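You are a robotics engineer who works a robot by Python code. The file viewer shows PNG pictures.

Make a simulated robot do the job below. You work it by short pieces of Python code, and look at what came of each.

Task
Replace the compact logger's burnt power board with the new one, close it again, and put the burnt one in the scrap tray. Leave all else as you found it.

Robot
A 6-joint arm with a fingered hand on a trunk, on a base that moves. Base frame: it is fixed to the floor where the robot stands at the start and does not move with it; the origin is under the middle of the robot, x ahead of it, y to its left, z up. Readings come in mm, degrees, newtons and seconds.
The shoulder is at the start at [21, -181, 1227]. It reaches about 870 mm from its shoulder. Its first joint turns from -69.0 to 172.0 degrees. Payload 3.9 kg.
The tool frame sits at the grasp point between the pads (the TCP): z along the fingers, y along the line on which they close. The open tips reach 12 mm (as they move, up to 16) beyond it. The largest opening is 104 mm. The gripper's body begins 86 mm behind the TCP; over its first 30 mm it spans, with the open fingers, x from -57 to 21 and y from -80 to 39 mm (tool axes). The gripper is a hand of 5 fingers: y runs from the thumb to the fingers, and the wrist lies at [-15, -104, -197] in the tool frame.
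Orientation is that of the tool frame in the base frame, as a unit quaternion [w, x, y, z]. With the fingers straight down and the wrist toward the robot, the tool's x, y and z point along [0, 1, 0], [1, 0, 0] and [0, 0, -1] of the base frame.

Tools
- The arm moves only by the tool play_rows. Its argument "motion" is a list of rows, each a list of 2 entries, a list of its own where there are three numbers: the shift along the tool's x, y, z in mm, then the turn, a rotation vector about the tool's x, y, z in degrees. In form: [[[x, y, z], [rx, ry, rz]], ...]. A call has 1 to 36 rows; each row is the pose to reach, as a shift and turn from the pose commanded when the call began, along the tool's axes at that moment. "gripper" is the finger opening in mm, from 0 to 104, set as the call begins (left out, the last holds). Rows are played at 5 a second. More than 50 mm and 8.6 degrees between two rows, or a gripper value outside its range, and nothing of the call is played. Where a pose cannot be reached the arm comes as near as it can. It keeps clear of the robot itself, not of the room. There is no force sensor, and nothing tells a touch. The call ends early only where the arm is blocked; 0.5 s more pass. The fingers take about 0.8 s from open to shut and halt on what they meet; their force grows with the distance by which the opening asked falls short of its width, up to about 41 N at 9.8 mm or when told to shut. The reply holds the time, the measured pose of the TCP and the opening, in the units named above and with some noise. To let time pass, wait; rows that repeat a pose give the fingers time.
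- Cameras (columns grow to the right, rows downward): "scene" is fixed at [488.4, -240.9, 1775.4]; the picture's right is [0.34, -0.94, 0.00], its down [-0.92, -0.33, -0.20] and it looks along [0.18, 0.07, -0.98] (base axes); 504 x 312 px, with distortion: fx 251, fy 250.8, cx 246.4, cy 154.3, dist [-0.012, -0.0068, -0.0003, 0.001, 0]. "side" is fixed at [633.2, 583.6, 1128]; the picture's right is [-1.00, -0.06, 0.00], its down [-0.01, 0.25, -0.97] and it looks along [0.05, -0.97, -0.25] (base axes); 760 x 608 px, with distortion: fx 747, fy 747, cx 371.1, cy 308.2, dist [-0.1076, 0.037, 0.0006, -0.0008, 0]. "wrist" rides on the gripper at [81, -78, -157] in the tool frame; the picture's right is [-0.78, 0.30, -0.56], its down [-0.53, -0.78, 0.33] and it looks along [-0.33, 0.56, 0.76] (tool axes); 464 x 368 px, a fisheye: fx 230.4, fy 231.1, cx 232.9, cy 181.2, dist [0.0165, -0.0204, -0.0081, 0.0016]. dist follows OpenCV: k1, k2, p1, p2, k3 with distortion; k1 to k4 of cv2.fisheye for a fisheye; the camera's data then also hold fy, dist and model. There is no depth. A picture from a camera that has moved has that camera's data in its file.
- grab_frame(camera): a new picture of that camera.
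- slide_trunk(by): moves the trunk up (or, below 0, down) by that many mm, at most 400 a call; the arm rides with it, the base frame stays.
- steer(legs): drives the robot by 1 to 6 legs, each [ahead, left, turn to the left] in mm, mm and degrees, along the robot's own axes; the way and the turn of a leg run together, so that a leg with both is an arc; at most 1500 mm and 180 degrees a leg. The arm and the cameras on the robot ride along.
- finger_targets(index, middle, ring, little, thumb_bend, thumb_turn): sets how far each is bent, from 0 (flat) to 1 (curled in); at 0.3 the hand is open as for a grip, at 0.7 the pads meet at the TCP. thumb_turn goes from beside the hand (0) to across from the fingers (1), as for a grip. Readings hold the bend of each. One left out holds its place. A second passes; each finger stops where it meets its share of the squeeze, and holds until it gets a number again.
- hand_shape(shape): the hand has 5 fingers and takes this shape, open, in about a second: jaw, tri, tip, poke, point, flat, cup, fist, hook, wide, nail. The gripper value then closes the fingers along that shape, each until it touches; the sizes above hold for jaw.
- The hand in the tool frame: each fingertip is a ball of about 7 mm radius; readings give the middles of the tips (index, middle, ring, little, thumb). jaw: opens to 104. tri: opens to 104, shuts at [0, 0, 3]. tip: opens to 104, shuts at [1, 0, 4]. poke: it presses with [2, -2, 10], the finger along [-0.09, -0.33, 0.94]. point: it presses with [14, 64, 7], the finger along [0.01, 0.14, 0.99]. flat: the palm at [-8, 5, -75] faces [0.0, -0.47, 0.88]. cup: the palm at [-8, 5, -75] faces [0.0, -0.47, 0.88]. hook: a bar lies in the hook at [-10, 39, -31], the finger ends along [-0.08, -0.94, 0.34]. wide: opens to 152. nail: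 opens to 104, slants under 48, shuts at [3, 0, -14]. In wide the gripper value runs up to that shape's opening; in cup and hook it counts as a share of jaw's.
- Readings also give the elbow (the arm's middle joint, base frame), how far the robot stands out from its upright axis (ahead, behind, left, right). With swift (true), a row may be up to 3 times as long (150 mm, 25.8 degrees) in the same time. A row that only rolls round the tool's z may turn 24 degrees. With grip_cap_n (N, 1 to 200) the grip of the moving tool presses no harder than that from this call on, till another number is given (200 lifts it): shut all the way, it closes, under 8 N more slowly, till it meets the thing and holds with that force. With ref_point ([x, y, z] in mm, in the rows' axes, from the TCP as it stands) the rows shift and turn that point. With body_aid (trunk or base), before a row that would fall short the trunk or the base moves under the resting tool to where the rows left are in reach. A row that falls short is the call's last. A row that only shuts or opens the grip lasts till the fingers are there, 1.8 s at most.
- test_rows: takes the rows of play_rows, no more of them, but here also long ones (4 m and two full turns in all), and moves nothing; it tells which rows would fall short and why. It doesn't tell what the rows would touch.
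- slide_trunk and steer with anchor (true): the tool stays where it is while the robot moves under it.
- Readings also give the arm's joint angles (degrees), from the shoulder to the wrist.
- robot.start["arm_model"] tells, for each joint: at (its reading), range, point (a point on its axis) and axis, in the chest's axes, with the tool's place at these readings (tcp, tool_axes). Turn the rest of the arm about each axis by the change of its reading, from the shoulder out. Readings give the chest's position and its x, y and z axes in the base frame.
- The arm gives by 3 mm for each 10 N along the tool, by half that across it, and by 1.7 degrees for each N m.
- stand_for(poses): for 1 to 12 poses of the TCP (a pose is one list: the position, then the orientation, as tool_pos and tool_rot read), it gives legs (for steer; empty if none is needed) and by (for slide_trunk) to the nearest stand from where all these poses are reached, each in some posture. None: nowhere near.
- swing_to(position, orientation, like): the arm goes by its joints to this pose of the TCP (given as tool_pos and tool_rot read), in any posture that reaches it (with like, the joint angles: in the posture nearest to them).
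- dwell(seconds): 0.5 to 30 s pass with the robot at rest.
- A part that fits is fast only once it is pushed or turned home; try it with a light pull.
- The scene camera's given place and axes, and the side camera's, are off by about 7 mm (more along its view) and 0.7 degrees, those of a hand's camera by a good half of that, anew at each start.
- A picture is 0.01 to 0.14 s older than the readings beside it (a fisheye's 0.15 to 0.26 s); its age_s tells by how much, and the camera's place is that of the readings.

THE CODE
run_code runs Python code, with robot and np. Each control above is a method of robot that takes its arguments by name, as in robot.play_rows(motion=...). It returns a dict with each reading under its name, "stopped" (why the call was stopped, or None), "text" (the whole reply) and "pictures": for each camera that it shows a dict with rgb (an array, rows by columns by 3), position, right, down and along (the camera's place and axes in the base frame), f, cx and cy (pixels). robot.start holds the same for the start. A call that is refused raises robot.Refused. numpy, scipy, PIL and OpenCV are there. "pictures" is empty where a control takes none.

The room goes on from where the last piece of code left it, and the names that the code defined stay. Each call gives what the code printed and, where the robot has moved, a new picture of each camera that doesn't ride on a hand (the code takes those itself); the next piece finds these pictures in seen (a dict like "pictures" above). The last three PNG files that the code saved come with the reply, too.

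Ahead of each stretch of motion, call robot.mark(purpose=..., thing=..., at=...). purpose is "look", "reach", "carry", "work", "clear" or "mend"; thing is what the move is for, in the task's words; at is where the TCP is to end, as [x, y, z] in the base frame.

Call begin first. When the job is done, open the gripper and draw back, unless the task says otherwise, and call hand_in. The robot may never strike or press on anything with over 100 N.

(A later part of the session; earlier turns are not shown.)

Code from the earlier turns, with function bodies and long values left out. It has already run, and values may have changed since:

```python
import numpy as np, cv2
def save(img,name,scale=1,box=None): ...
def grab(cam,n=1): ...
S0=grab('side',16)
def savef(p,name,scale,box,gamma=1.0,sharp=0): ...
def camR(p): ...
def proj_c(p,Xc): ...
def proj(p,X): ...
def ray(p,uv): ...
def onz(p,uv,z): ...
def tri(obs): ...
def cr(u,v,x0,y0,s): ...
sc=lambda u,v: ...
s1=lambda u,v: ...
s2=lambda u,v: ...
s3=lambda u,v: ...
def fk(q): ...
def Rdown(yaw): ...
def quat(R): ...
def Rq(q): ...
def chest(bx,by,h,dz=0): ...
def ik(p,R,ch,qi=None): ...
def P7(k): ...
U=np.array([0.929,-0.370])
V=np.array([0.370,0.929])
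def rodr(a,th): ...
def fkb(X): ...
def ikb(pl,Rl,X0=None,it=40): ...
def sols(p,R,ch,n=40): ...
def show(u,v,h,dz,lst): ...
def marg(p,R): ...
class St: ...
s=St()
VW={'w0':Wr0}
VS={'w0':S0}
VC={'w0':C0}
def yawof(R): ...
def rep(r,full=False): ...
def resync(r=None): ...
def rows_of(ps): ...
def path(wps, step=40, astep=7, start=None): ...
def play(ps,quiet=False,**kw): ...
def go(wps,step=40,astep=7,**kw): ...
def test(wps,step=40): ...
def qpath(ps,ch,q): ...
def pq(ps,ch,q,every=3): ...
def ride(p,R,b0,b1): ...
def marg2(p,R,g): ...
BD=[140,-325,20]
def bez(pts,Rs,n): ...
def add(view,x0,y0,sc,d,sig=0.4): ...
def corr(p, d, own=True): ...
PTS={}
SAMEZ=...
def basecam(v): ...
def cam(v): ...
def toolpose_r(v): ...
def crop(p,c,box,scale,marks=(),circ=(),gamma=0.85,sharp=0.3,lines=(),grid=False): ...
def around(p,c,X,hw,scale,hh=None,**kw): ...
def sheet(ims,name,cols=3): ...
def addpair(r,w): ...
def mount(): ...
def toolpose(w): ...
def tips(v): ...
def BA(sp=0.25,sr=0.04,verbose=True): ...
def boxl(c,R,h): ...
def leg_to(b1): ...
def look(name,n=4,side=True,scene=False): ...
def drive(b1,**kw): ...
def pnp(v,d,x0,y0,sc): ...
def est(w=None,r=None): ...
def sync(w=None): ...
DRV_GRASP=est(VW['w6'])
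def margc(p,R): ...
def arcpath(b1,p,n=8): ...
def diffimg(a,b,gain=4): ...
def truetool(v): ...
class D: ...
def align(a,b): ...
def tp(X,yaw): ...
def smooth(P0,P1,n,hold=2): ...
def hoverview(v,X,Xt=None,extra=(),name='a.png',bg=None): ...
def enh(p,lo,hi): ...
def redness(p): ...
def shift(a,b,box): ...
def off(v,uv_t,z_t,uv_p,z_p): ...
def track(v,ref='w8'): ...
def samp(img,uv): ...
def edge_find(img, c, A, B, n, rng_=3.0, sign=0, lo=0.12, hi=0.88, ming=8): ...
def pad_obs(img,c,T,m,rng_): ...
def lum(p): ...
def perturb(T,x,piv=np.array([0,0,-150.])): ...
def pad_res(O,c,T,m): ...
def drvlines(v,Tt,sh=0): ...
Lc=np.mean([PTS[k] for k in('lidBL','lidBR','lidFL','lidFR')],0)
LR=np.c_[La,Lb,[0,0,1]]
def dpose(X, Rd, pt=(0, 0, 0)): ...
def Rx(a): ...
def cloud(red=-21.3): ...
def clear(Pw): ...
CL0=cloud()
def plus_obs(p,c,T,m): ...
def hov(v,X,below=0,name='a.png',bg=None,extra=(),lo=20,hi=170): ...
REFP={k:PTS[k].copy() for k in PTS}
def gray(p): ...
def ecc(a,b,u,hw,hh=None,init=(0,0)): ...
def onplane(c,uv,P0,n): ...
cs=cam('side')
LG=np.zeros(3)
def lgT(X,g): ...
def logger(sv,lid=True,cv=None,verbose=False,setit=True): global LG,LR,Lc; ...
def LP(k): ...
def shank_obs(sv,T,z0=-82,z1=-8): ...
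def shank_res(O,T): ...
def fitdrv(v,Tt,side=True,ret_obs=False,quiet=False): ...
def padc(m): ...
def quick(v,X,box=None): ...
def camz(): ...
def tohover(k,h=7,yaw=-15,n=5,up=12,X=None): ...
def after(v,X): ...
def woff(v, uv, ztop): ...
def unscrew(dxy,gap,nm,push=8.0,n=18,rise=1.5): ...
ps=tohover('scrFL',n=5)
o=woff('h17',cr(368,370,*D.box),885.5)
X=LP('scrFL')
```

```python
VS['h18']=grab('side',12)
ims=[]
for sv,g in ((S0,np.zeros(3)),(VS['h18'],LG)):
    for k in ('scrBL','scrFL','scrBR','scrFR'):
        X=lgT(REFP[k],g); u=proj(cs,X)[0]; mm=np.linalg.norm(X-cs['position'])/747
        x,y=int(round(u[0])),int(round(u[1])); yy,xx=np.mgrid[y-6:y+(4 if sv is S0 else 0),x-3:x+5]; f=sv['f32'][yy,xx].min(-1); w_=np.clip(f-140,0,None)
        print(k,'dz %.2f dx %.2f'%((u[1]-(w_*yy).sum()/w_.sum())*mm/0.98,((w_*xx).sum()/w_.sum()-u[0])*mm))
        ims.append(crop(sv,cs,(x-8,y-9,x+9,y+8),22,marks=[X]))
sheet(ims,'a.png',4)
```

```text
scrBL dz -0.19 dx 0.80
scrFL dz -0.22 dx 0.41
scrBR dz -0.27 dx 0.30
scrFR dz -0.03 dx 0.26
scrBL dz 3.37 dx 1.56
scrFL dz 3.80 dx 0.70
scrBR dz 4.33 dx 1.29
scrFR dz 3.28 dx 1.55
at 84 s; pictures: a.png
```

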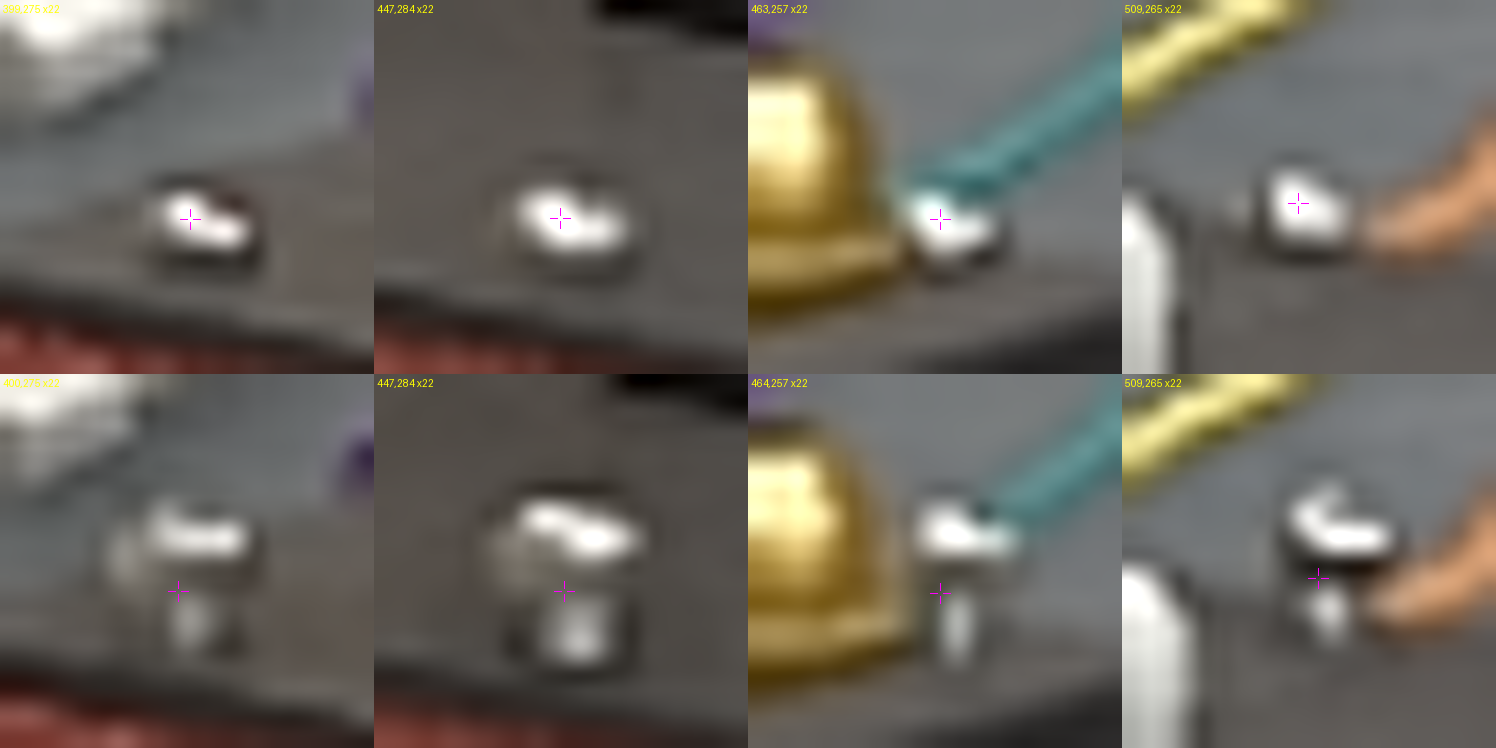

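```python
add('h18',10,60,6,dict(so1=(118,567),so2=(192,649),so3=(277,734),so4=(369,823),so5=(472,918),so6=(581,1008),ring2=(741,774),matFR=(501,1255),matBR=(1131,424),pb3=(238,157),pb4=(59,303),postBL=(649,12)),0.35)
sync(VW['h18'])
HOLE=PTS['rhole'].copy()
Td=dpose(HOLE+[0,0,26],Rdown(-0.7))
pc,Rc=ride(Td[0],Td[1],BD,s.last['robot x, y, heading']); print(pc)
ps=bez([s.p,s.p+[-5,-10,25],(s.p+pc)/2+[0,0,30],pc],[s.R,Rc],8)
for p,R in ps:
    Pw=(CL0@D.T[1].T+D.T[0])@R.T+p; print((p+R@D.T[0]).round(0),{k:round(float(v)) for k,v in clear(Pw).items()})
robot.mark(purpose='carry',thing='power screwdriver',at=Td[0].round(0).tolist())
r=play(ps)
if not r['stopped']:
    r=drive(BD); r=robot.dwell(seconds=0.5) if False else r
    look('d1',8); hov('d1',HOLE,lo=20,hi=230)
```

```text
[ 521.78 -574.27 1097.57]
[ 573. -392.  914.] {'gl': 66, 'lp': 35, 'scr': 28, 'h': 51, 'lid': 32, 'tab': 88}
[ 570. -402.  921.] {'gl': 60, 'lp': 33, 'scr': 36, 'h': 44, 'lid': 39, 'tab': 95}
[ 564. -422.  928.] {'gl': 51, 'lp': 33, 'scr': 50, 'h': 35, 'lid': 45, 'tab': 101}
[ 556. -449.  931.] {'gl': 46, 'lp': 42, 'scr': 72, 'h': 33, 'lid': 49, 'tab': 105}
[ 546. -483.  931.] {'gl': 40, 'lp': 49, 'scr': 76, 'h': 33, 'lid': 49, 'tab': 105}
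[ 535. -518.  928.] {'gl': 25, 'lp': 56, 'scr': 50, 'h': 35, 'lid': 45, 'tab': 101}
[ 526. -550.  922.] {'gl': 35, 'lp': 74, 'scr': 38, 'h': 55, 'lid': 40, 'tab': 96}
[ 519. -573.  916.] {'gl': 52, 'lp': 91, 'scr': 34, 'h': 74, 'lid': 34, 'tab': 90}
t 86.2 stop None pos [ 522.5 -575.5 1097.2] err [ 0.72 -1.23 -0.37] rerr [ 0.31 -0.13  0.01] yaw -20.4 w 31.4 q [38.8, 51.2, 0.0, 68.2, 42.1, -75.4, 2.6]
leg [71.9, -401.8, 20.0]
t 89.4 stop None pos [ 853.5 -724.5 1097.8] err [0.44 7.88 0.23] rerr [-0.11 -0.21  0.45] yaw 0.5 w 31.4 q [38.6, 51.2, 0.0, 68.6, 41.9, -75.5, 2.8]
[144.3, -323.2, 20.4] [120.9, -338.0, 1339.1] None
d1 tool [ 853.21 -723.98 1098.78] minus cmd [0.15 8.4  1.21] [-0.1  -0.22  0.49]
d1 tip [ -6.58  -4.97 181.26] rot [ 0.64 -2.31  0.39] shift [3.22 0.41 0.26] rms 0.34 0.12 0.00 0 plus [ 0.1 -0.1] tip px [164.17 248.5 ]
d1 tip [ -6.58  -4.97 181.26] rot [ 0.64 -2.31  0.39] shift [3.22 0.41 0.26] rms 0.34 0.12 0.00 0 plus [ 0.1 -0.1] tip px [164.17 248.5 ]
tip (side-corrected) [ 854.87 -723.74  917.59] minus target [12.1  14.96 27.2 ]
crop 144 234 22
crop 282 216 16
crop 282 216 16
at 89 s; pictures: scene, side, a.png
```

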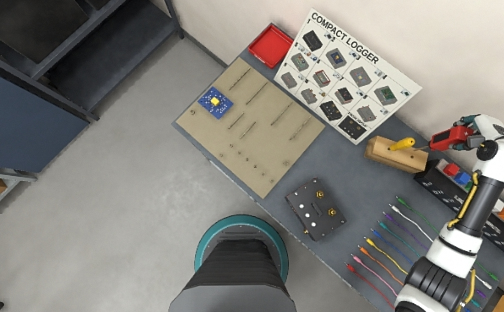

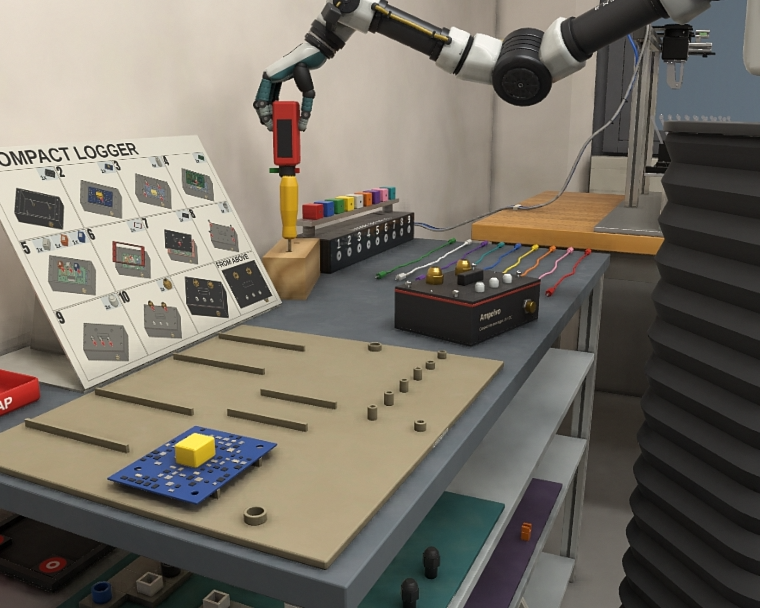

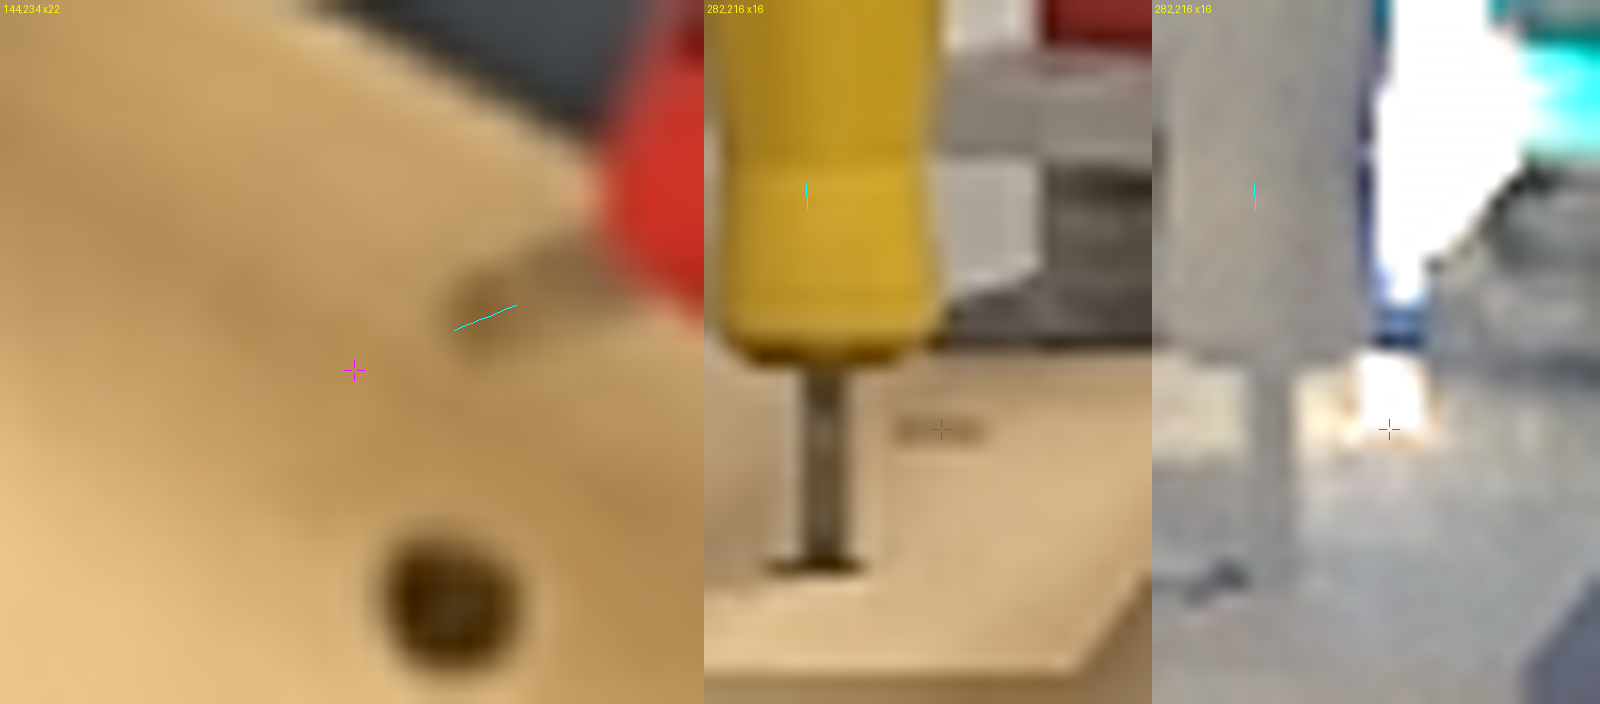

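```python
o=woff('d1',cr(452,607,*D.box),890.4); print(o)
sync(VW['d1'])
dxy=np.r_[(o[0]-12.1)/2,(2*o[1]-14.96)/3,0]
p,R=s.p.copy(),s.R.copy(); tipnow=p+R@D.T[0]
Xh=np.r_[(tipnow+dxy)[:2],HOLE[2]+(tipnow[2]-D.ts[2])]; print(Xh-HOLE)
T=lambda h:dpose(Xh+[0,0,h],Rdown(-0.7))
robot.mark(purpose='carry',thing='power screwdriver',at=T(-63)[0].round(0).tolist())
a,b=(s.p,s.R),T(14)
ps=[((a[0]+b[0])/2+[0,0,3],b[1]),b,T(7),T(1),T(-6),T(-15)]
r=play(ps)
if abs(r['tool_pos'][2]-s.p[2])<4:
    r=play([T(-28),T(-42),T(-54),T(-61),T(-64),T(-64)])
look('d2',3)
sheet([crop(VW['d2'],cam('d2'),(60,140,300,330),4),crop(VS['d2'],cs,(250,100,350,270),4.5)],'a.png')
print(s.p,DRV_GRASP[0])
```

```text
[-12.48 -13.7 ]
[-3.29  0.15 -0.75]
t 90.9 stop None pos [ 844.8 -740.  1055.6] err [ 2.39 -0.73 -0.47] rerr [ 0.13  0.01 -0.34] yaw -0.7 w 31.4 q [31.8, 52.7, 0.0, 68.1, 44.9, -69.3, 3.9]
t 92.2 stop None pos [ 843.2 -742.3 1006.3] err [ 0.79 -3.03 -0.77] rerr [ 0.05 -0.23 -0.34] yaw -0.7 w 31.4 q [29.4, 50.2, 0.0, 63.9, 44.3, -63.2, 1.6]
d2 tool [ 842.85 -741.47 1006.45] minus cmd [ 0.44 -2.19 -0.63] [ 0.04 -0.22 -0.21]
[ 842.41 -739.27 1007.07] [ 841.88 -739.97 1005.64]
at 92 s; pictures: scene, side, a.png
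```

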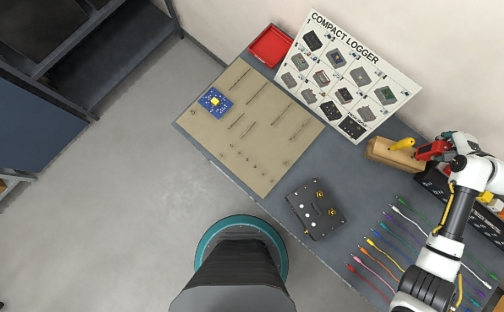

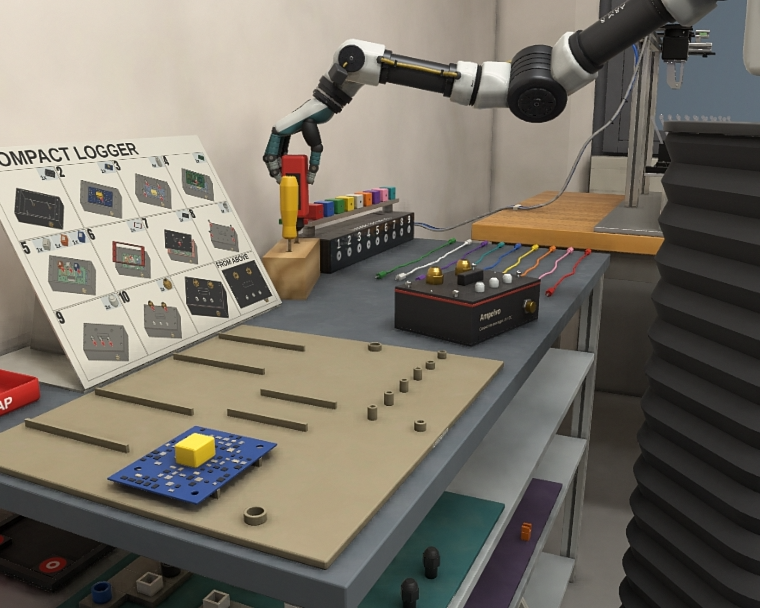

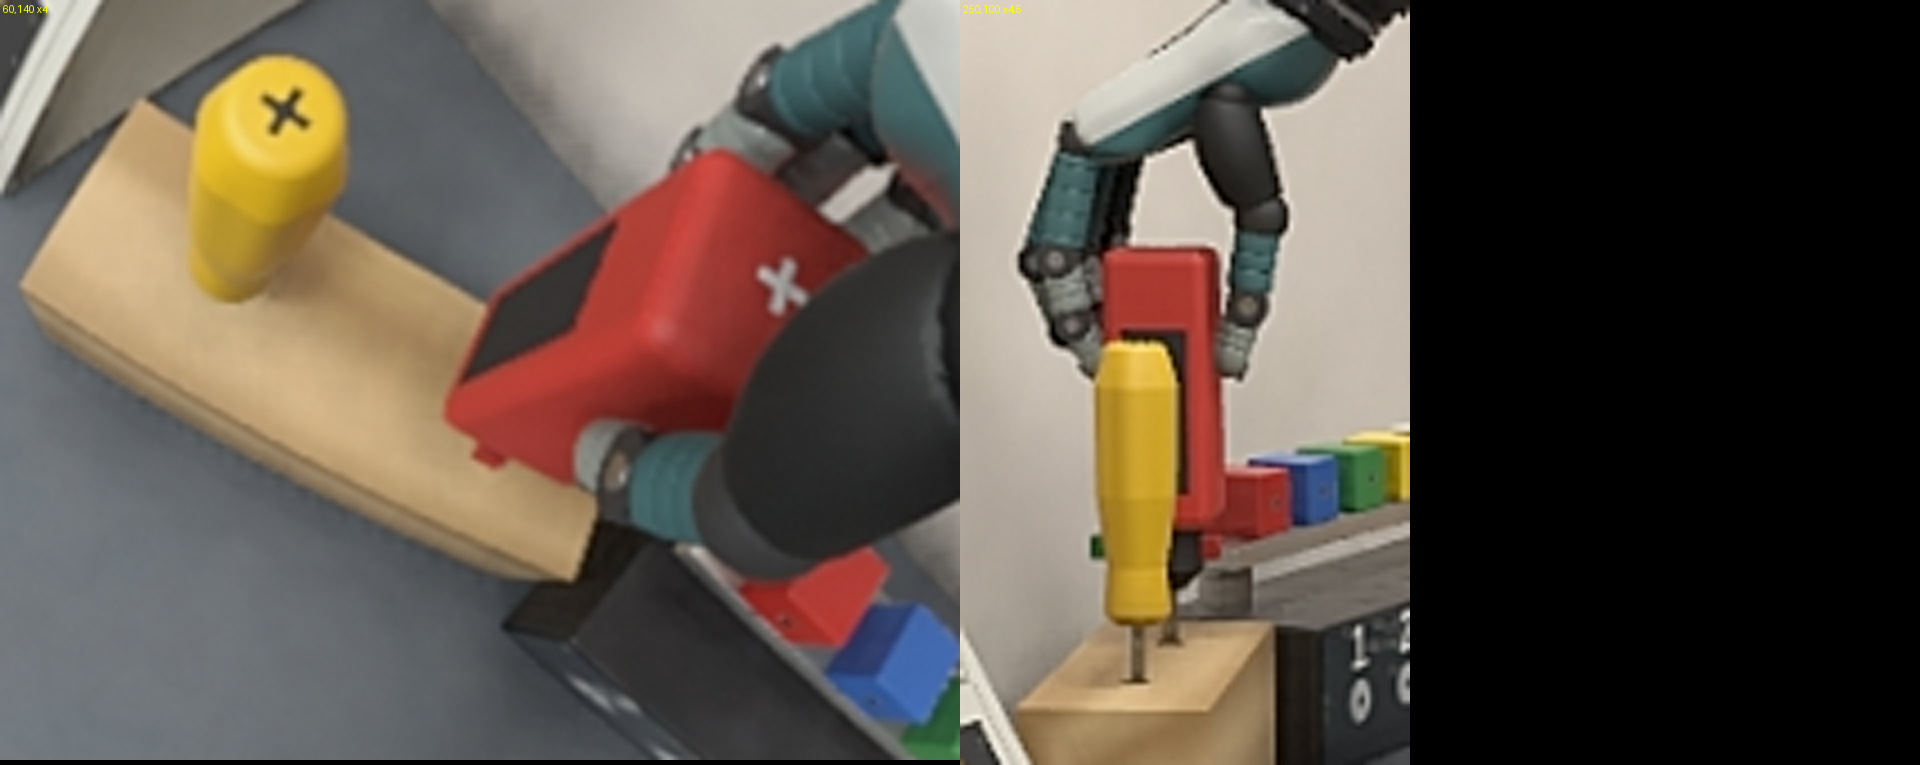

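```python
robot.mark(purpose='clear',thing='power screwdriver',at=(s.p+[0,0,80]).round(0).tolist())
p0=s.p+[0,-1.5,0]
r=play([(p0+[0,0,z],s.R) for z in (0,0,0,8,30,58,76,80)],gripper=66)
look('d3',4,scene=True)
crop(VW['d3'],cam('d3'),(60,140,300,330),4,marks=[PTS['rtop'],PTS['ytop'],PTS['blkFL'],PTS['blkBL']]).save('a.png')
# rails from earlier views
add('h18',10,60,6,dict(r5a=(578,364),r5b=(809,181),r6a=(774,526),r3a=(130,392),r3b=(314,233),r4a=(226,495),r4b=(413,325),r2a=(353,161),r2b=(594,7),r1a=(232,47)),0.6)
add('side',0,320,3,dict(r1a=(383,376),r1b=(79,298),r2a=(577,267),r2b=(290,206),r3a=(919,312),r3b=(686,268),r4a=(1007,247),r4b=(785,208),r5a=(791,146),r5b=(523,99),r6a=(911,77),r6b=(660,39)),0.6)
add('scene',168,50,8,dict(r1a=(490,320),r1b=(661,143),r2a=(626,434),r2b=(798,256),r3a=(484,627),r3b=(605,500),r4a=(578,708),r4b=(701,574),r5a=(826,598),r5b=(995,420),r6a=(977,714),r6b=(1146,535)),0.6)
SAMEZ.append(['r%d%s'%(i,c) for i in range(1,7) for c in 'ab'])
BA(sp=0.8,sr=0.12,verbose=['r','pb','mat'])
```

```text
t 94.3 stop None pos [ 842.6 -743.  1085.3] err [ 0.19 -2.23 -1.77] rerr [ 0.05 -0.07 -0.34] yaw -0.7 w 65.5 q [34.1, 54.4, 0.0, 69.4, 45.7, -72.8, 4.1]
d3 tool [ 843.76 -745.   1085.61] minus cmd [ 1.35 -4.22 -1.47] [ 0.09 -0.16 -0.22]
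cost 79.96583294287532 n 325
side [-1.    2.02  5.88 -0.46 -0.02 -0.06] sd [1.83 1.18 1.45 0.06 0.09 0.06]
scene [ 0.26  3.96 -2.37 -0.04 -0.33 -0.08] sd [2.46 2.88 1.31 0.17 0.15 0.09]
wrist [ 4.16  2.34  4.68 -0.18 -0.02  0.33] sd [0.5  0.54 0.72 0.1  0.09 0.09]
tips [[-0.5, 0.3], [-0.7, -0.4], [0.1, -0.2], [0.2, -0.2], [0.4, 0.6], [1.1, -0.4], [-0.1, -0.2], [-0.9, -0.3], [-0.3, -0.2], [0.0, 0.5], [-0.1, 0.9]]
h18 rms 0.24 [-0.07  0.1   0.21  0.01 -0.02  0.1 ] []
scene rms 0.25  [('r5b', (0.1, -0.8)), ('r6a', (-0.3, 0.8))]
side rms 0.24  []
w0 rms 0.40 [ 0.2  -0.09 -0.3  -0.05 -0.01  0.04] [('pb4', (0.4, -1.1)), ('blkBL', (0.4, -0.8)), ('blkFR', (1.3, 0.0))]
w1 rms 0.29 [ 0.84  0.01 -0.78  0.04  0.11 -0.  ] [('ytop', (1.0, -0.2))]
w2 rms 0.25 [-0.58 -0.24  0.69 -0.03 -0.05  0.03] [('matBR', (0.2, -0.9))]
w3 rms 0.22 [-0.25  0.29  0.03  0.04 -0.02 -0.09] []
w5 rms 0.16 [ 0.81 -0.88  0.9   0.03  0.11 -0.07] []
w8 rms 0.13 [-0.53 -0.12 -0.72  0.02 -0.12  0.05] []
matBL [1042.63   -0.77  827.47] [1.94 1.44 0.71]
matBR [ 874.86 -426.92  827.49] [0.86 0.95 0.69]
matFL [689.51 140.26 827.41] [1.16 1.2  0.7 ]
matFR [ 522.1  -288.22  827.48] [0.6  0.77 0.69]
pb1 [794.58  85.57 837.6 ] [1.21 1.16 0.81]
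pb2 [877.61  53.5  837.55] [1.28 1.13 0.81]
pb3 [835.36 -54.64 837.56] [1.09 0.98 0.81]
pb4 [751.88 -22.05 837.46] [1.03 1.01 0.8 ]
r1a [886.36 -13.92 835.17] [1.29 1.28 0.76]
r1b [1007.96  -62.01  835.17] [1.54 1.57 0.76]
r2a [ 851.93 -100.46  835.19] [1.16 1.28 0.76]
r2b [ 972.26 -148.56  835.18] [1.31 1.35 0.76]
r3a [732.75 -71.7  835.19] [1.03 1.29 0.75]
r3b [ 815.6  -103.32  835.16] [1.11 1.3  0.76]
r4a [ 710.55 -127.73  835.18] [0.96 1.25 0.75]
r4b [ 793.57 -159.94  835.17] [1.04 1.27 0.75]
r5a [ 803.44 -222.76  835.2 ] [1.02 1.27 0.75]
r5b [ 924.04 -270.93  835.2 ] [1.17 1.39 0.76]
r6a [ 769.89 -310.03  835.21] [0.94 1.3  0.75]
r6b [ 889.74 -360.07  835.18] [1.16 1.98 0.76]
rhole [ 843.09 -738.03  890.98] [0.89 1.17 0.68]
ring1 [748.84  88.88 834.77] [1.19 1.46 1.03]
ring2 [ 680.71 -323.58  835.2 ] [0.68 0.77 0.76]
rtop [ 841.07 -737.6  1047.16] [0.71 0.89 0.86]
at 94 s; pictures: scene, side, a.png
```

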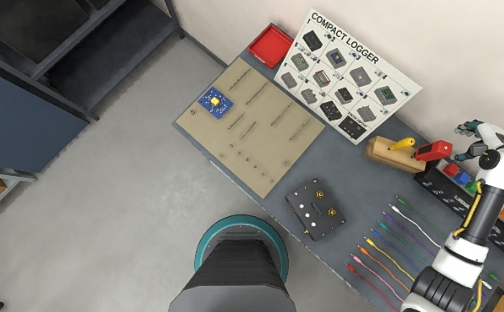

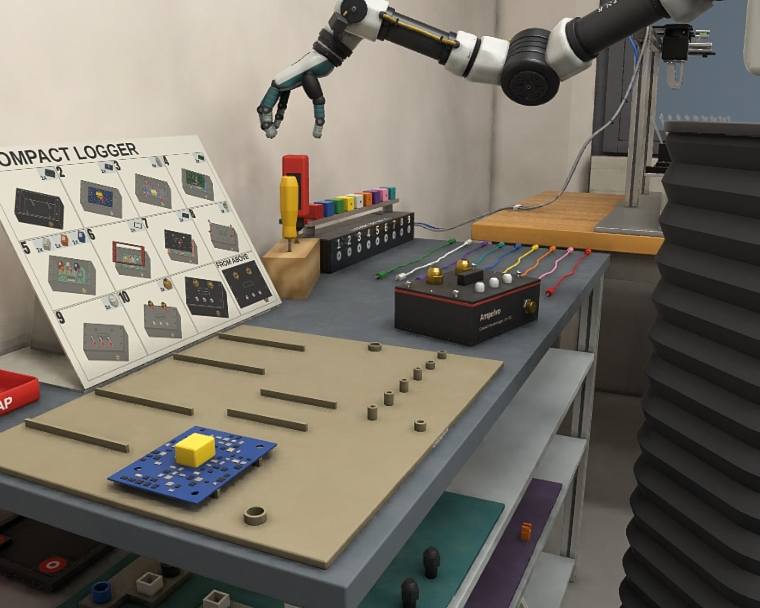

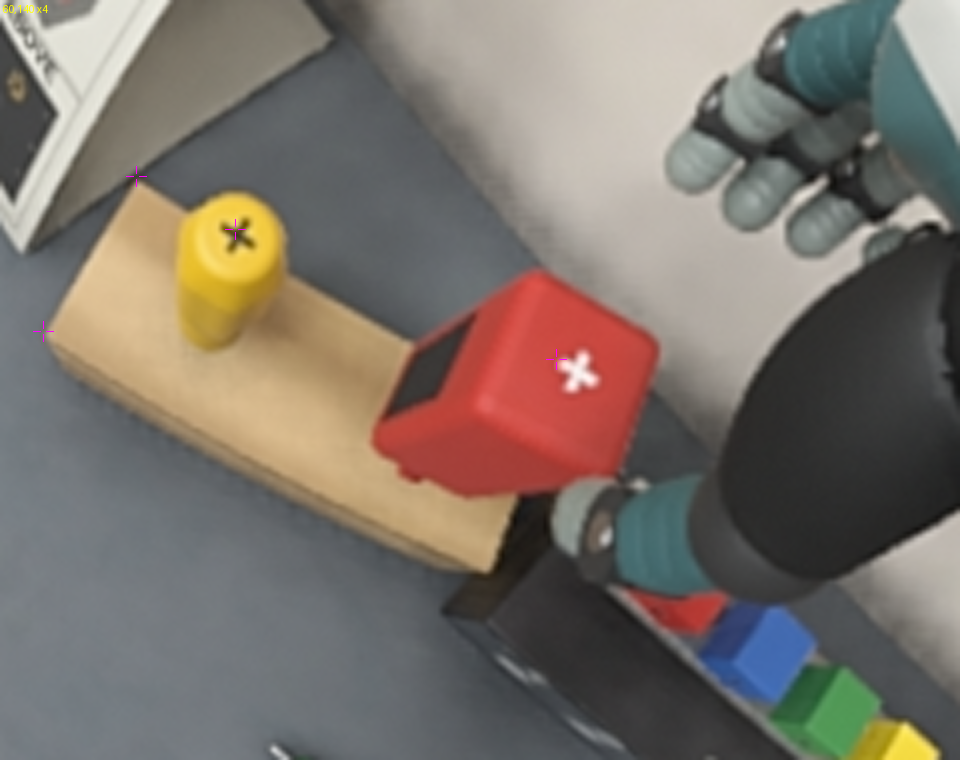

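```python
cs=cam('side'); REFP={k:PTS[k].copy() for k in PTS}
La=(PTS['scrBL']+PTS['scrFL']-PTS['scrBR']-PTS['scrFR']); La[2]=0; La/=np.linalg.norm(La); Lb=np.array([La[1],-La[0],0]); Lc0=np.mean([PTS[k] for k in('lidBL','lidBR','lidFL','lidFR')],0); LR0=np.c_[La,Lb,[0,0,1]]
LM=[(onplane(cs,(529,306),Lc0-72*Lb,Lb),7,8),(onplane(cs,(490,316),Lc0-65*Lb,Lb),11,7),(onplane(cs,(495,324),Lc0-65*Lb,Lb),15,6),(Lc0+LR0@[90,65,-22],5,6),(Lc0+LR0@[90,65,-58],6,6),(Lc0+LR0@[90,-65,-58],8,5),(Lc0+LR0@[-90,-65,-24],4,6),(Lc0+LR0@[-90,-65,-56],5,5)]
LM=[l for i,l in enumerate(LM) if i not in (3,6)]
LMlid=[(REFP[k]-[0,0,5],5,5) for k in('lp1','lp2','lp3')]+[(REFP['gl1']-[0,0,14],7,6),(Lc0+LR0@[90,65,-6],5,6),(Lc0+LR0@[90,-65,-5],7,4),(Lc0+LR0@[-90,-65,-6],4,6)]
logger(VS['d3'],cv=VC['d3']); print(Lc,np.degrees(np.arctan2(LR[1,1],LR[0,1])))
YL=np.degrees(np.arctan2(LR[1,1],LR[0,1])); YM=-21.4
CLID=np.mean([PTS[k] for k in('r5a','r5b','r6a','r6b')],0); CGB=np.mean([PTS[k] for k in('r3a','r3b','r4a','r4b')],0); print(CLID,CGB)
st=[(u,v,h,dz) for u in (110,140,170,200,230) for v in (-150,-100,-50,0,50,100,150,200,250) for h in (-20,-10,0,10,20,30) for dz in (0,)]
chs=[chest(*(u*U+v*V),h,dz) for u,v,h,dz in st]
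CP=np.array([c[0] for c in chs]); CR=np.array([c[1] for c in chs])
PL=[(Lc+[0,0,70],YL),(Lc+[0,0,-30],YL),(Lc+LR@[-45,-35,20],YL),(Lc+LR@[-45,-35,-25],YL),(Lc+LR@[45,35,-25],YL),(CLID+[0,0,15],YM),(CLID+[0,0,80],YM),(CGB+[0,0,15],YM),(CGB+[0,0,70],YM),([690,-270,845],-30)]
ms=np.array([margc(p,Rdown(y)) for p,y in PL]); d=ms.min(0)
for i in np.argsort(-d)[:10]: print(st[i],(st[i][0]*U+st[i][1]*V).round(0),ms[:,i].round(0))
```

```text
logger moved [-0.88  0.19 -0.5 ] sd [0.09 0.19 0.08] n 21 rms 0.17373862058398237
[ 552.21 -471.    883.17] -37.86689219455886
[ 846.78 -290.94  835.2 ] [ 763.12 -115.67  835.18]
(200, -150, 20, 0) [ 130. -213.] [14. 31. 15. 23. 37. 14. 25.  7.  6. 15.]
(170, -50, 10, 0) [ 139. -109.] [19. 36. 20. 28. 44.  6. 25.  6.  4. 17.]
(230, -150, 20, 0) [ 158. -224.] [10. 27. 12. 20. 35. 23. 23.  4.  2. 11.]
(170, 50, 0, 0) [176. -16.] [22. 42. 15. 35. 49. 10. 24.  4.  2. 19.]
(200, -50, 10, 0) [ 167. -120.] [14. 32. 16. 25. 39. 23. 23.  3.  1. 15.]
(230, -100, 20, 0) [ 177. -178.] [ 0. 25. 10. 19. 31. 27. 28.  6.  4. 16.]
(170, 200, -10, 0) [232. 123.] [28. 47. 22. 37. 53. -2. 28.  9.  8. 29.]
(170, 250, -10, 0) [250. 169.] [22. 40. 16. 30. 46. -2. 29. 15. 14. 36.]
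(230, 250, -20, 0) [306. 147.] [36. 48. 32. 40. 53. 22. 22.  2. -4. 25.]
(170, -100, 20, 0) [ 121. -156.] [-4. 32. 10. 25. 40. 16. 31. 12. 11. 22.]
at 94 s; pictures: none, as the robot has not moved
```

```python
st=[(u,v,h,0) for u in (170,190,210,230,250) for v in (200,250,300,350,400) for h in (-35,-30,-25,-20,-15,-10,-5)]
chs=[chest(*(u*U+v*V),h,dz) for u,v,h,dz in st]
CP=np.array([c[0] for c in chs]); CR=np.array([c[1] for c in chs])
CPB=np.mean([PTS[k] for k in('pb1','pb2','pb3','pb4')],0); print(CPB)
ms=np.array([margc(p,Rdown(y)) for p,y in PL+[(CPB+[0,0,15],YM),(CPB+[0,0,70],YM)]]); d=ms[:-2].min(0)
for i in np.argsort(-d)[:14]: print(st[i],(st[i][0]*U+st[i][1]*V).round(0),ms[:,i].round(0))
```

```text
[814.86  15.6  837.54]
(250, 400, -20, 0) [380. 279.] [27. 28. 25. 25. 31. 24. 39. 24. 25. 49.  2. -9.]
(230, 400, -15, 0) [362. 286.] [19. 25. 20. 21. 28. 21. 40. 30. 31. 52.  8.  6.]
(230, 350, -20, 0) [343. 240.] [ 32.  35.  28.  30.  39.  19.  33.  17.  16.  40. -33. -65.]
(250, 350, -20, 0) [362. 233.] [ 26.  35.  23.  28.  40.  32.  34.  16.  15.  41. -50. -85.]
(210, 350, -15, 0) [325. 247.] [23. 31. 21. 25. 36. 15. 36. 22. 22. 46.  3.  0.]
(210, 300, -15, 0) [306. 201.] [ 22.  37.  19.  28.  43.  22.  33.  15.  14.  39. -28. -60.]
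(250, 350, -25, 0) [362. 233.] [  39.   39.   34.   34.   42.   21.   28.   11.    9.   35.  -98. -137.]
(230, 350, -15, 0) [343. 240.] [  7.  30.  12.  22.  36.  30.  39.  22.  22.  47.   1. -15.]
(230, 300, -20, 0) [325. 194.] [  34.   42.   29.   34.   47.   25.   28.    9.    7.   33.  -97. -135.]
(250, 400, -25, 0) [380. 279.] [ 35.  29.  30.  27.  30.   7.  33.  19.  18.  42. -26. -59.]
(210, 250, -15, 0) [288. 155.] [  25.   44.   20.   34.   50.   24.   28.    8.    6.   31.  -84. -121.]
(250, 300, -20, 0) [343. 186.] [  25.   40.   22.   31.   47.   28.   28.    8.    6.   34. -116. -158.]
(190, 250, -15, 0) [269. 162.] [ 34.  45.  29.  37.  50.   4.  28.   9.   8.  31. -62. -97.]
(210, 300, -20, 0) [306. 201.] [  39.   42.   35.   36.   46.    3.   28.   10.    8.   32.  -77. -113.]
at 94 s; pictures: none, as the robot has not moved
```

```python
BP=[378,300,-17]
sync(VW['d3'])
ap=arcpath(BP,s.p,10); print(np.c_[ap,ap[:,:2]@U,ap[:,:2]@V])
print('poster top u',PTS['postTR'][:2]@U,PTS['postTR'][:2]@V,'bottom',PTS['postBR'][:2]@U)
ch=chest(*BP)
for p,y in PL+[(CPB+[0,0,15],YM),(CPB+[0,0,70],YM)]:
    X,m,P=ikb((ch[1].T@(np.array(p)-ch[0]))[None],(ch[1].T@Rdown(y))[None],(20,40,80,20,-65,20)); print(np.round(p),X[0].round(0),m.round(0))
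```

```text
[[ 818.64 -721.09 1085.45  232.71 1027.32 -366.99]
 [ 795.65 -696.63 1085.45  216.04  996.91 -352.77]
 [ 774.31 -670.72 1085.45  203.68  967.5  -336.6 ]
 [ 754.7  -643.47 1085.45  195.69  939.2  -318.55]
 [ 736.91 -615.   1085.45  192.1   912.14 -298.68]
 [ 721.01 -585.43 1085.45  192.94  886.43 -277.09]
 [ 707.08 -554.89 1085.45  198.19  862.18 -253.88]
 [ 695.16 -523.51 1085.45  207.84  839.5  -229.13]
 [ 685.32 -491.41 1085.45  221.84  818.49 -202.95]
 [ 677.6  -458.74 1085.45  240.13  799.22 -175.46]]
poster top u 1138.5992951270687 -208.66263804630864 bottom 988.0213113930471
[ 552. -471.  953.] [ -5.  68.  72.  67. -42.   5.] [57.]
[ 552. -471.  853.] [ 12.  52.  50.  62. -41. -15.] [35.]
[ 497. -485.  903.] [ -7.  66.  62.  78. -36.  -9.] [47.]
[ 497. -485.  858.] [  4.  58.  51.  75. -38. -21.] [36.]
[ 607. -457.  858.] [ 20.  46.  49.  50. -44. -11.] [34.]
[ 847. -291.  850.] [ 44.  19.  34.  24. -44. -16.] [19.]
[ 847. -291.  915.] [ 39.  21.  54.  22. -58.  -9.] [39.]
[ 763. -116.  850.] [  7.   8.  94.   5. -64.   5.] [31.]
[ 763. -116.  905.] [  8.   9. 102.   6. -73.   6.] [32.]
[ 690 -270  845] [  3.  32.  85.  24. -53.  13.] [55.]
[815.  16. 853.] [  9. -15.  90. -18. -62.   5.] [8.]
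[815.  16. 908.] [ 11. -17.  98. -19. -71.   2.] [6.]
at 94 s; pictures: none, as the robot has not moved
```

```python
robot.mark(purpose='reach',thing='lid',at=[552,-471,935])
r=drive(BP)
r=robot.hand_shape(shape='tri'); rep(r); print(r['fingertips'],r['bend'])
sync()
chP=(np.array(s.last['chest position']),np.array(s.last['chest axes']).T)
T=(Lc+LR@[2,0,55],Rdown(YL))
ps=bez([s.p,s.p*.4+T[0]*.6+[0,0,30],T[0]+[0,0,30],T[0]],[s.R,T[1]],9)+[T]*2
pq(ps,chP,s.last['joint angles'],3)
r=play(ps,gripper=30); print(r['fingertips'],r['bend'])
look('l1',8)
crop(VW['l1'],cam('l1'),(0,60,400,368),4,marks=[LP(k) for k in('lp1','lp2','lp3','gl1','gl2','pinL','pinR','lidBL','lidFL')]).save('a.png')
crop(VS['l1'],cs,(380,130,580,350),6).save('b.png')
```

```text
leg [256.6, 627.1, -37.4]
t 97.9 stop None pos [ 673.3 -450.6 1086.6] err [-2.61 -2.14  1.15] rerr [-0.04  0.05 -0.2 ] yaw -37.8 w 65.5 q [34.3, 54.4, 0.0, 68.8, 45.9, -72.6, 3.7]
[371.0, 308.2, -16.6] [345.1, 312.3, 1338.6] None
t 98.8 stop None pos [ 672.8 -452.8 1086.6] err [-3.11 -4.34  1.15] rerr [ 0.01 -0.06 -0.05] yaw -37.7 w 95.5 q [34.1, 54.3, 0.0, 69.4, 45.6, -72.8, 4.2]
[[9.4, 59.4, 3.1], [-9.4, 57.7, 2.6], [-25.2, -7.5, -52.1], [-36.6, -9.3, -58.3], [0.3, -58.9, 1.9]] [0.31, 0.31, 0.93, 0.93, 0.34, 0.98]
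0 [ 657. -455. 1073.] -38 [ 29.  57.  70.  50. -69.   4.] 46 [ 361. -172. 1198.]
3 [ 595. -463. 1012.] -38 [  7.  67.  73.  63. -53.   7.] 58 [ 290. -178. 1215.]
6 [ 558. -469.  956.] -38 [ -0.  66.  70.  66. -44.   3.] 55 [ 273. -172. 1208.]
9 [ 553. -469.  938.] -38 [  1.  64.  67.  65. -44.   1.] 52 [ 278. -167. 1195.]
10 [ 553. -469.  938.] -38 [  1.  64.  67.  65. -44.   1.] 52 [ 278. -167. 1195.]
t 102.0 stop None pos [ 552.3 -467.7  936.3] err [-1.14  1.73 -1.87] rerr [-0.05 -0.15 -0.18] yaw -38.0 w 30.9 q [-0.8, 64.7, 0.0, 69.0, 64.2, -43.4, 3.5]
[[7.8, 21.3, 3.9], [-8.3, 22.1, 2.7], [-25.1, -7.9, -54.5], [-36.1, -8.1, -61.9], [0.3, -22.3, 3.4]] [0.58, 0.59, 0.95, 0.96, 0.58, 1.0]
l1 tool [ 552.59 -469.47  935.94] minus cmd [-0.85 -0.05 -2.23] [ 0.07 -0.08 -0.16]
at 102 s; pictures: scene, side, a.png, b.png
```

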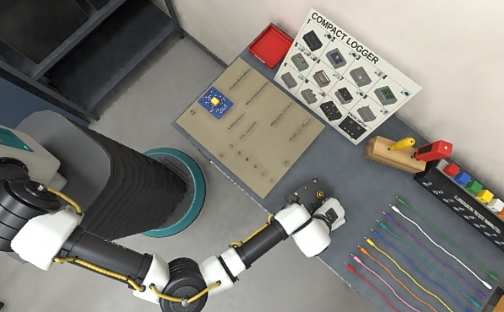

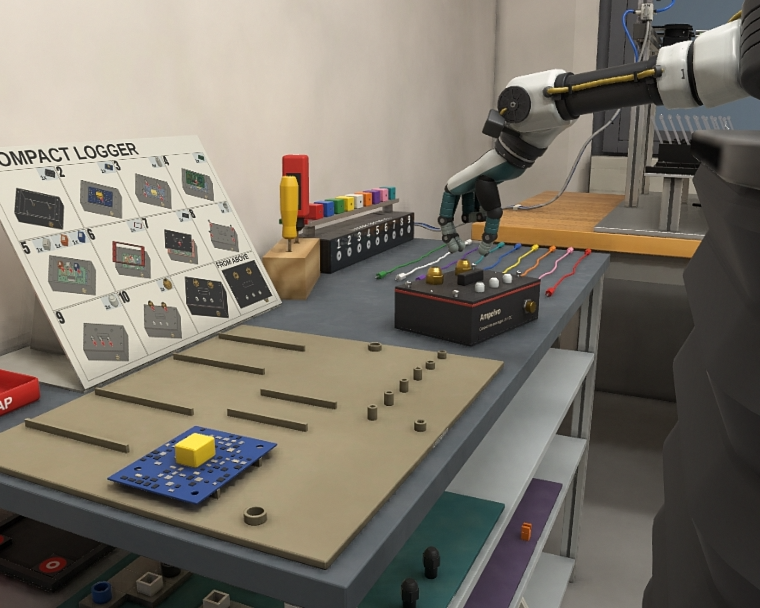

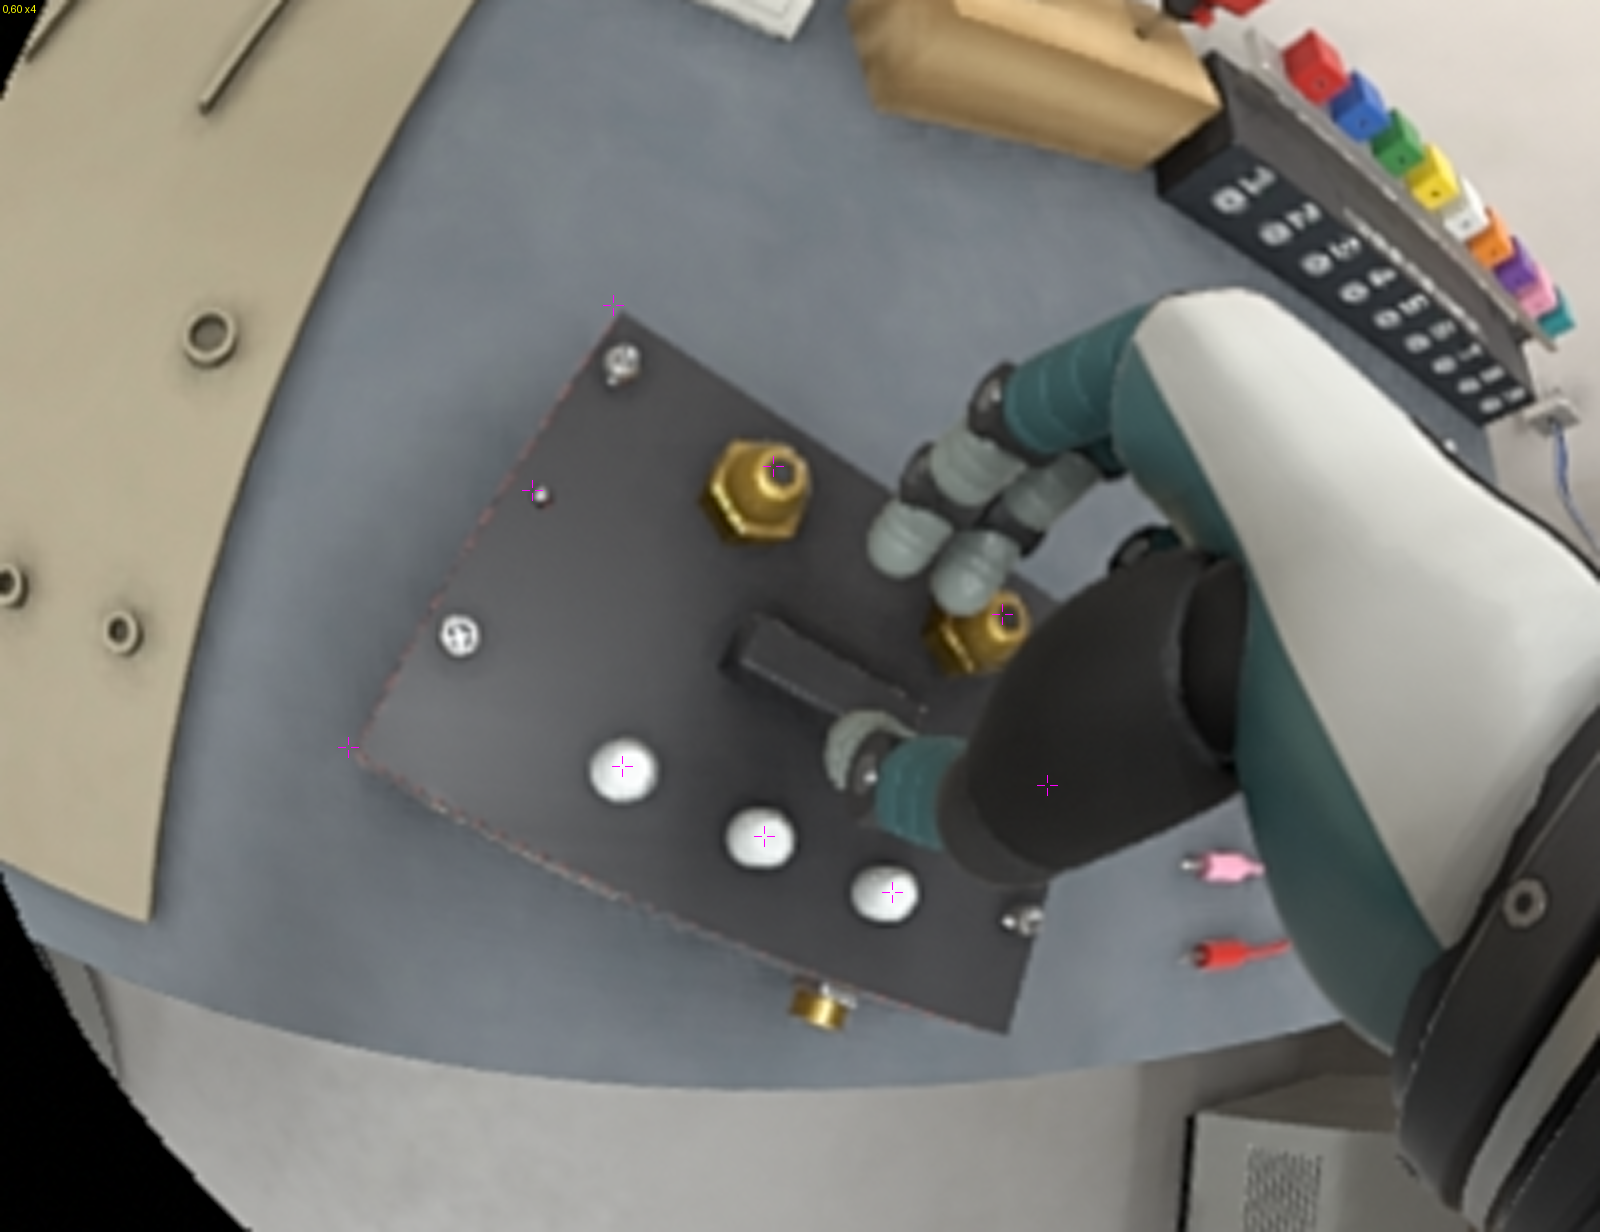

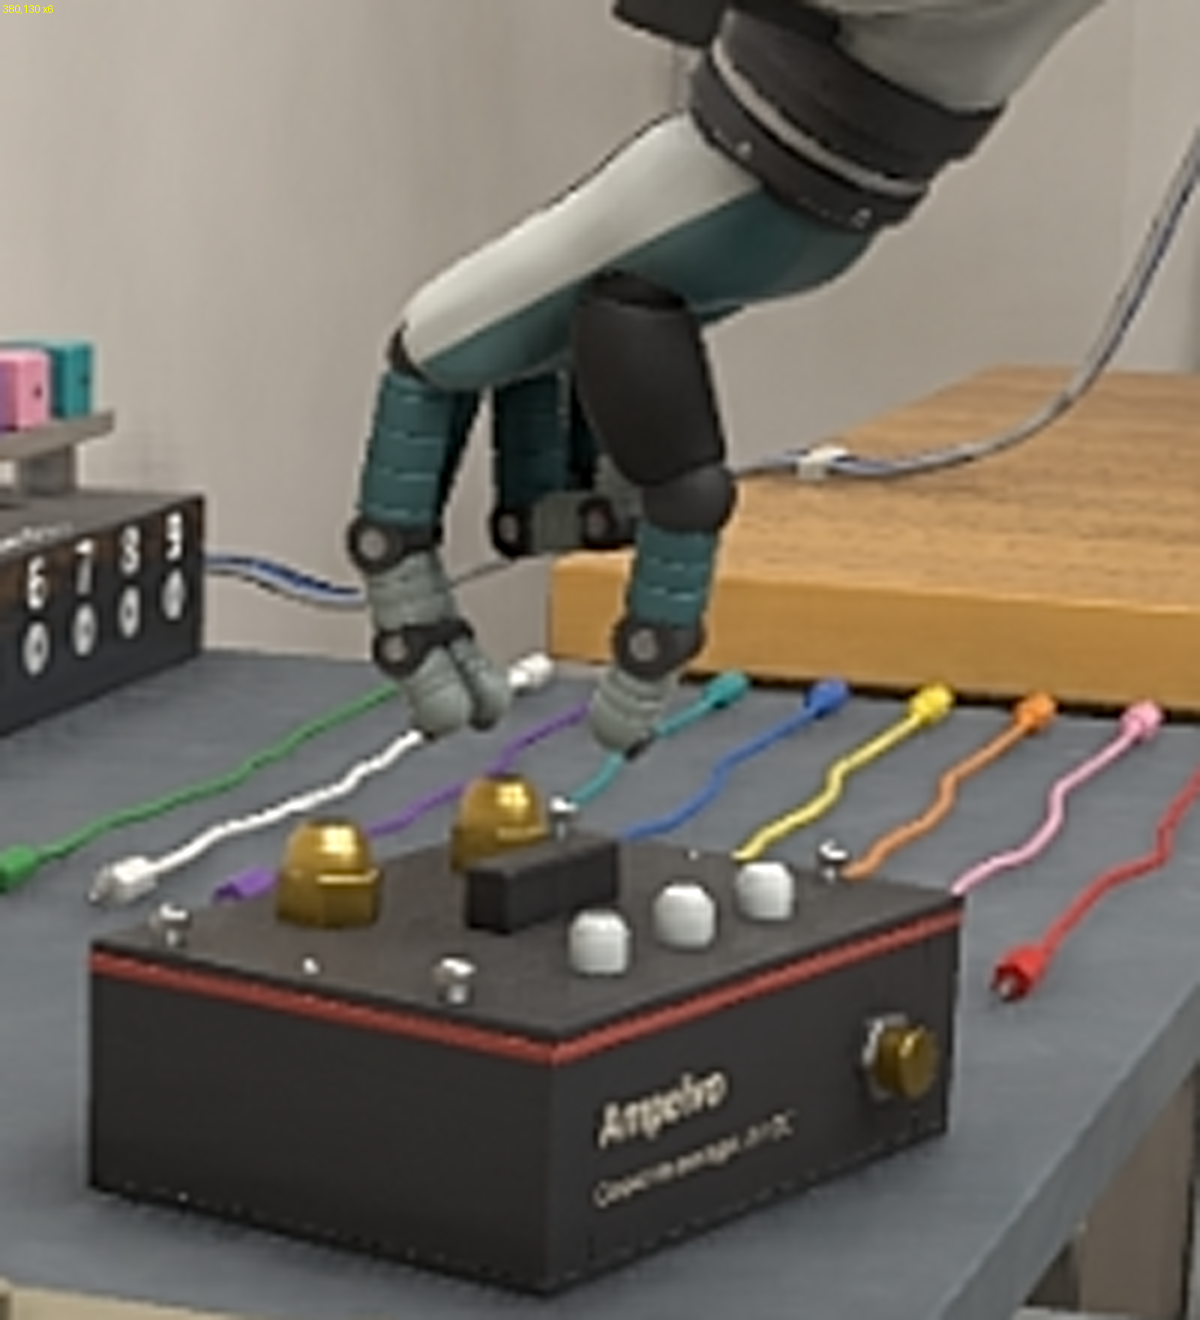

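```python
crop(VW['l1'],cam('l1'),(75,125,275,330),7.5,gamma=0.7).save('a.png')
crop(VW['f2'],cam('f2'),(60,170,240,340),8,gamma=0.6,marks=[LP(k) for k in('lp1','lp2','lp3','gl1','gl2','pinL','pinR','lidBL','lidFL','lidFR','scrFL','scrBL','scrFR','scrBR')]).save('b.png')
crop(VS['l1'],cs,(420,225,520,300),14,gamma=0.6,circ=[(t,7) for t in tips('l1')[[0,1,4]]]).save('c.png')
```

```text
at 102 s; pictures: a.png, b.png, c.png
```

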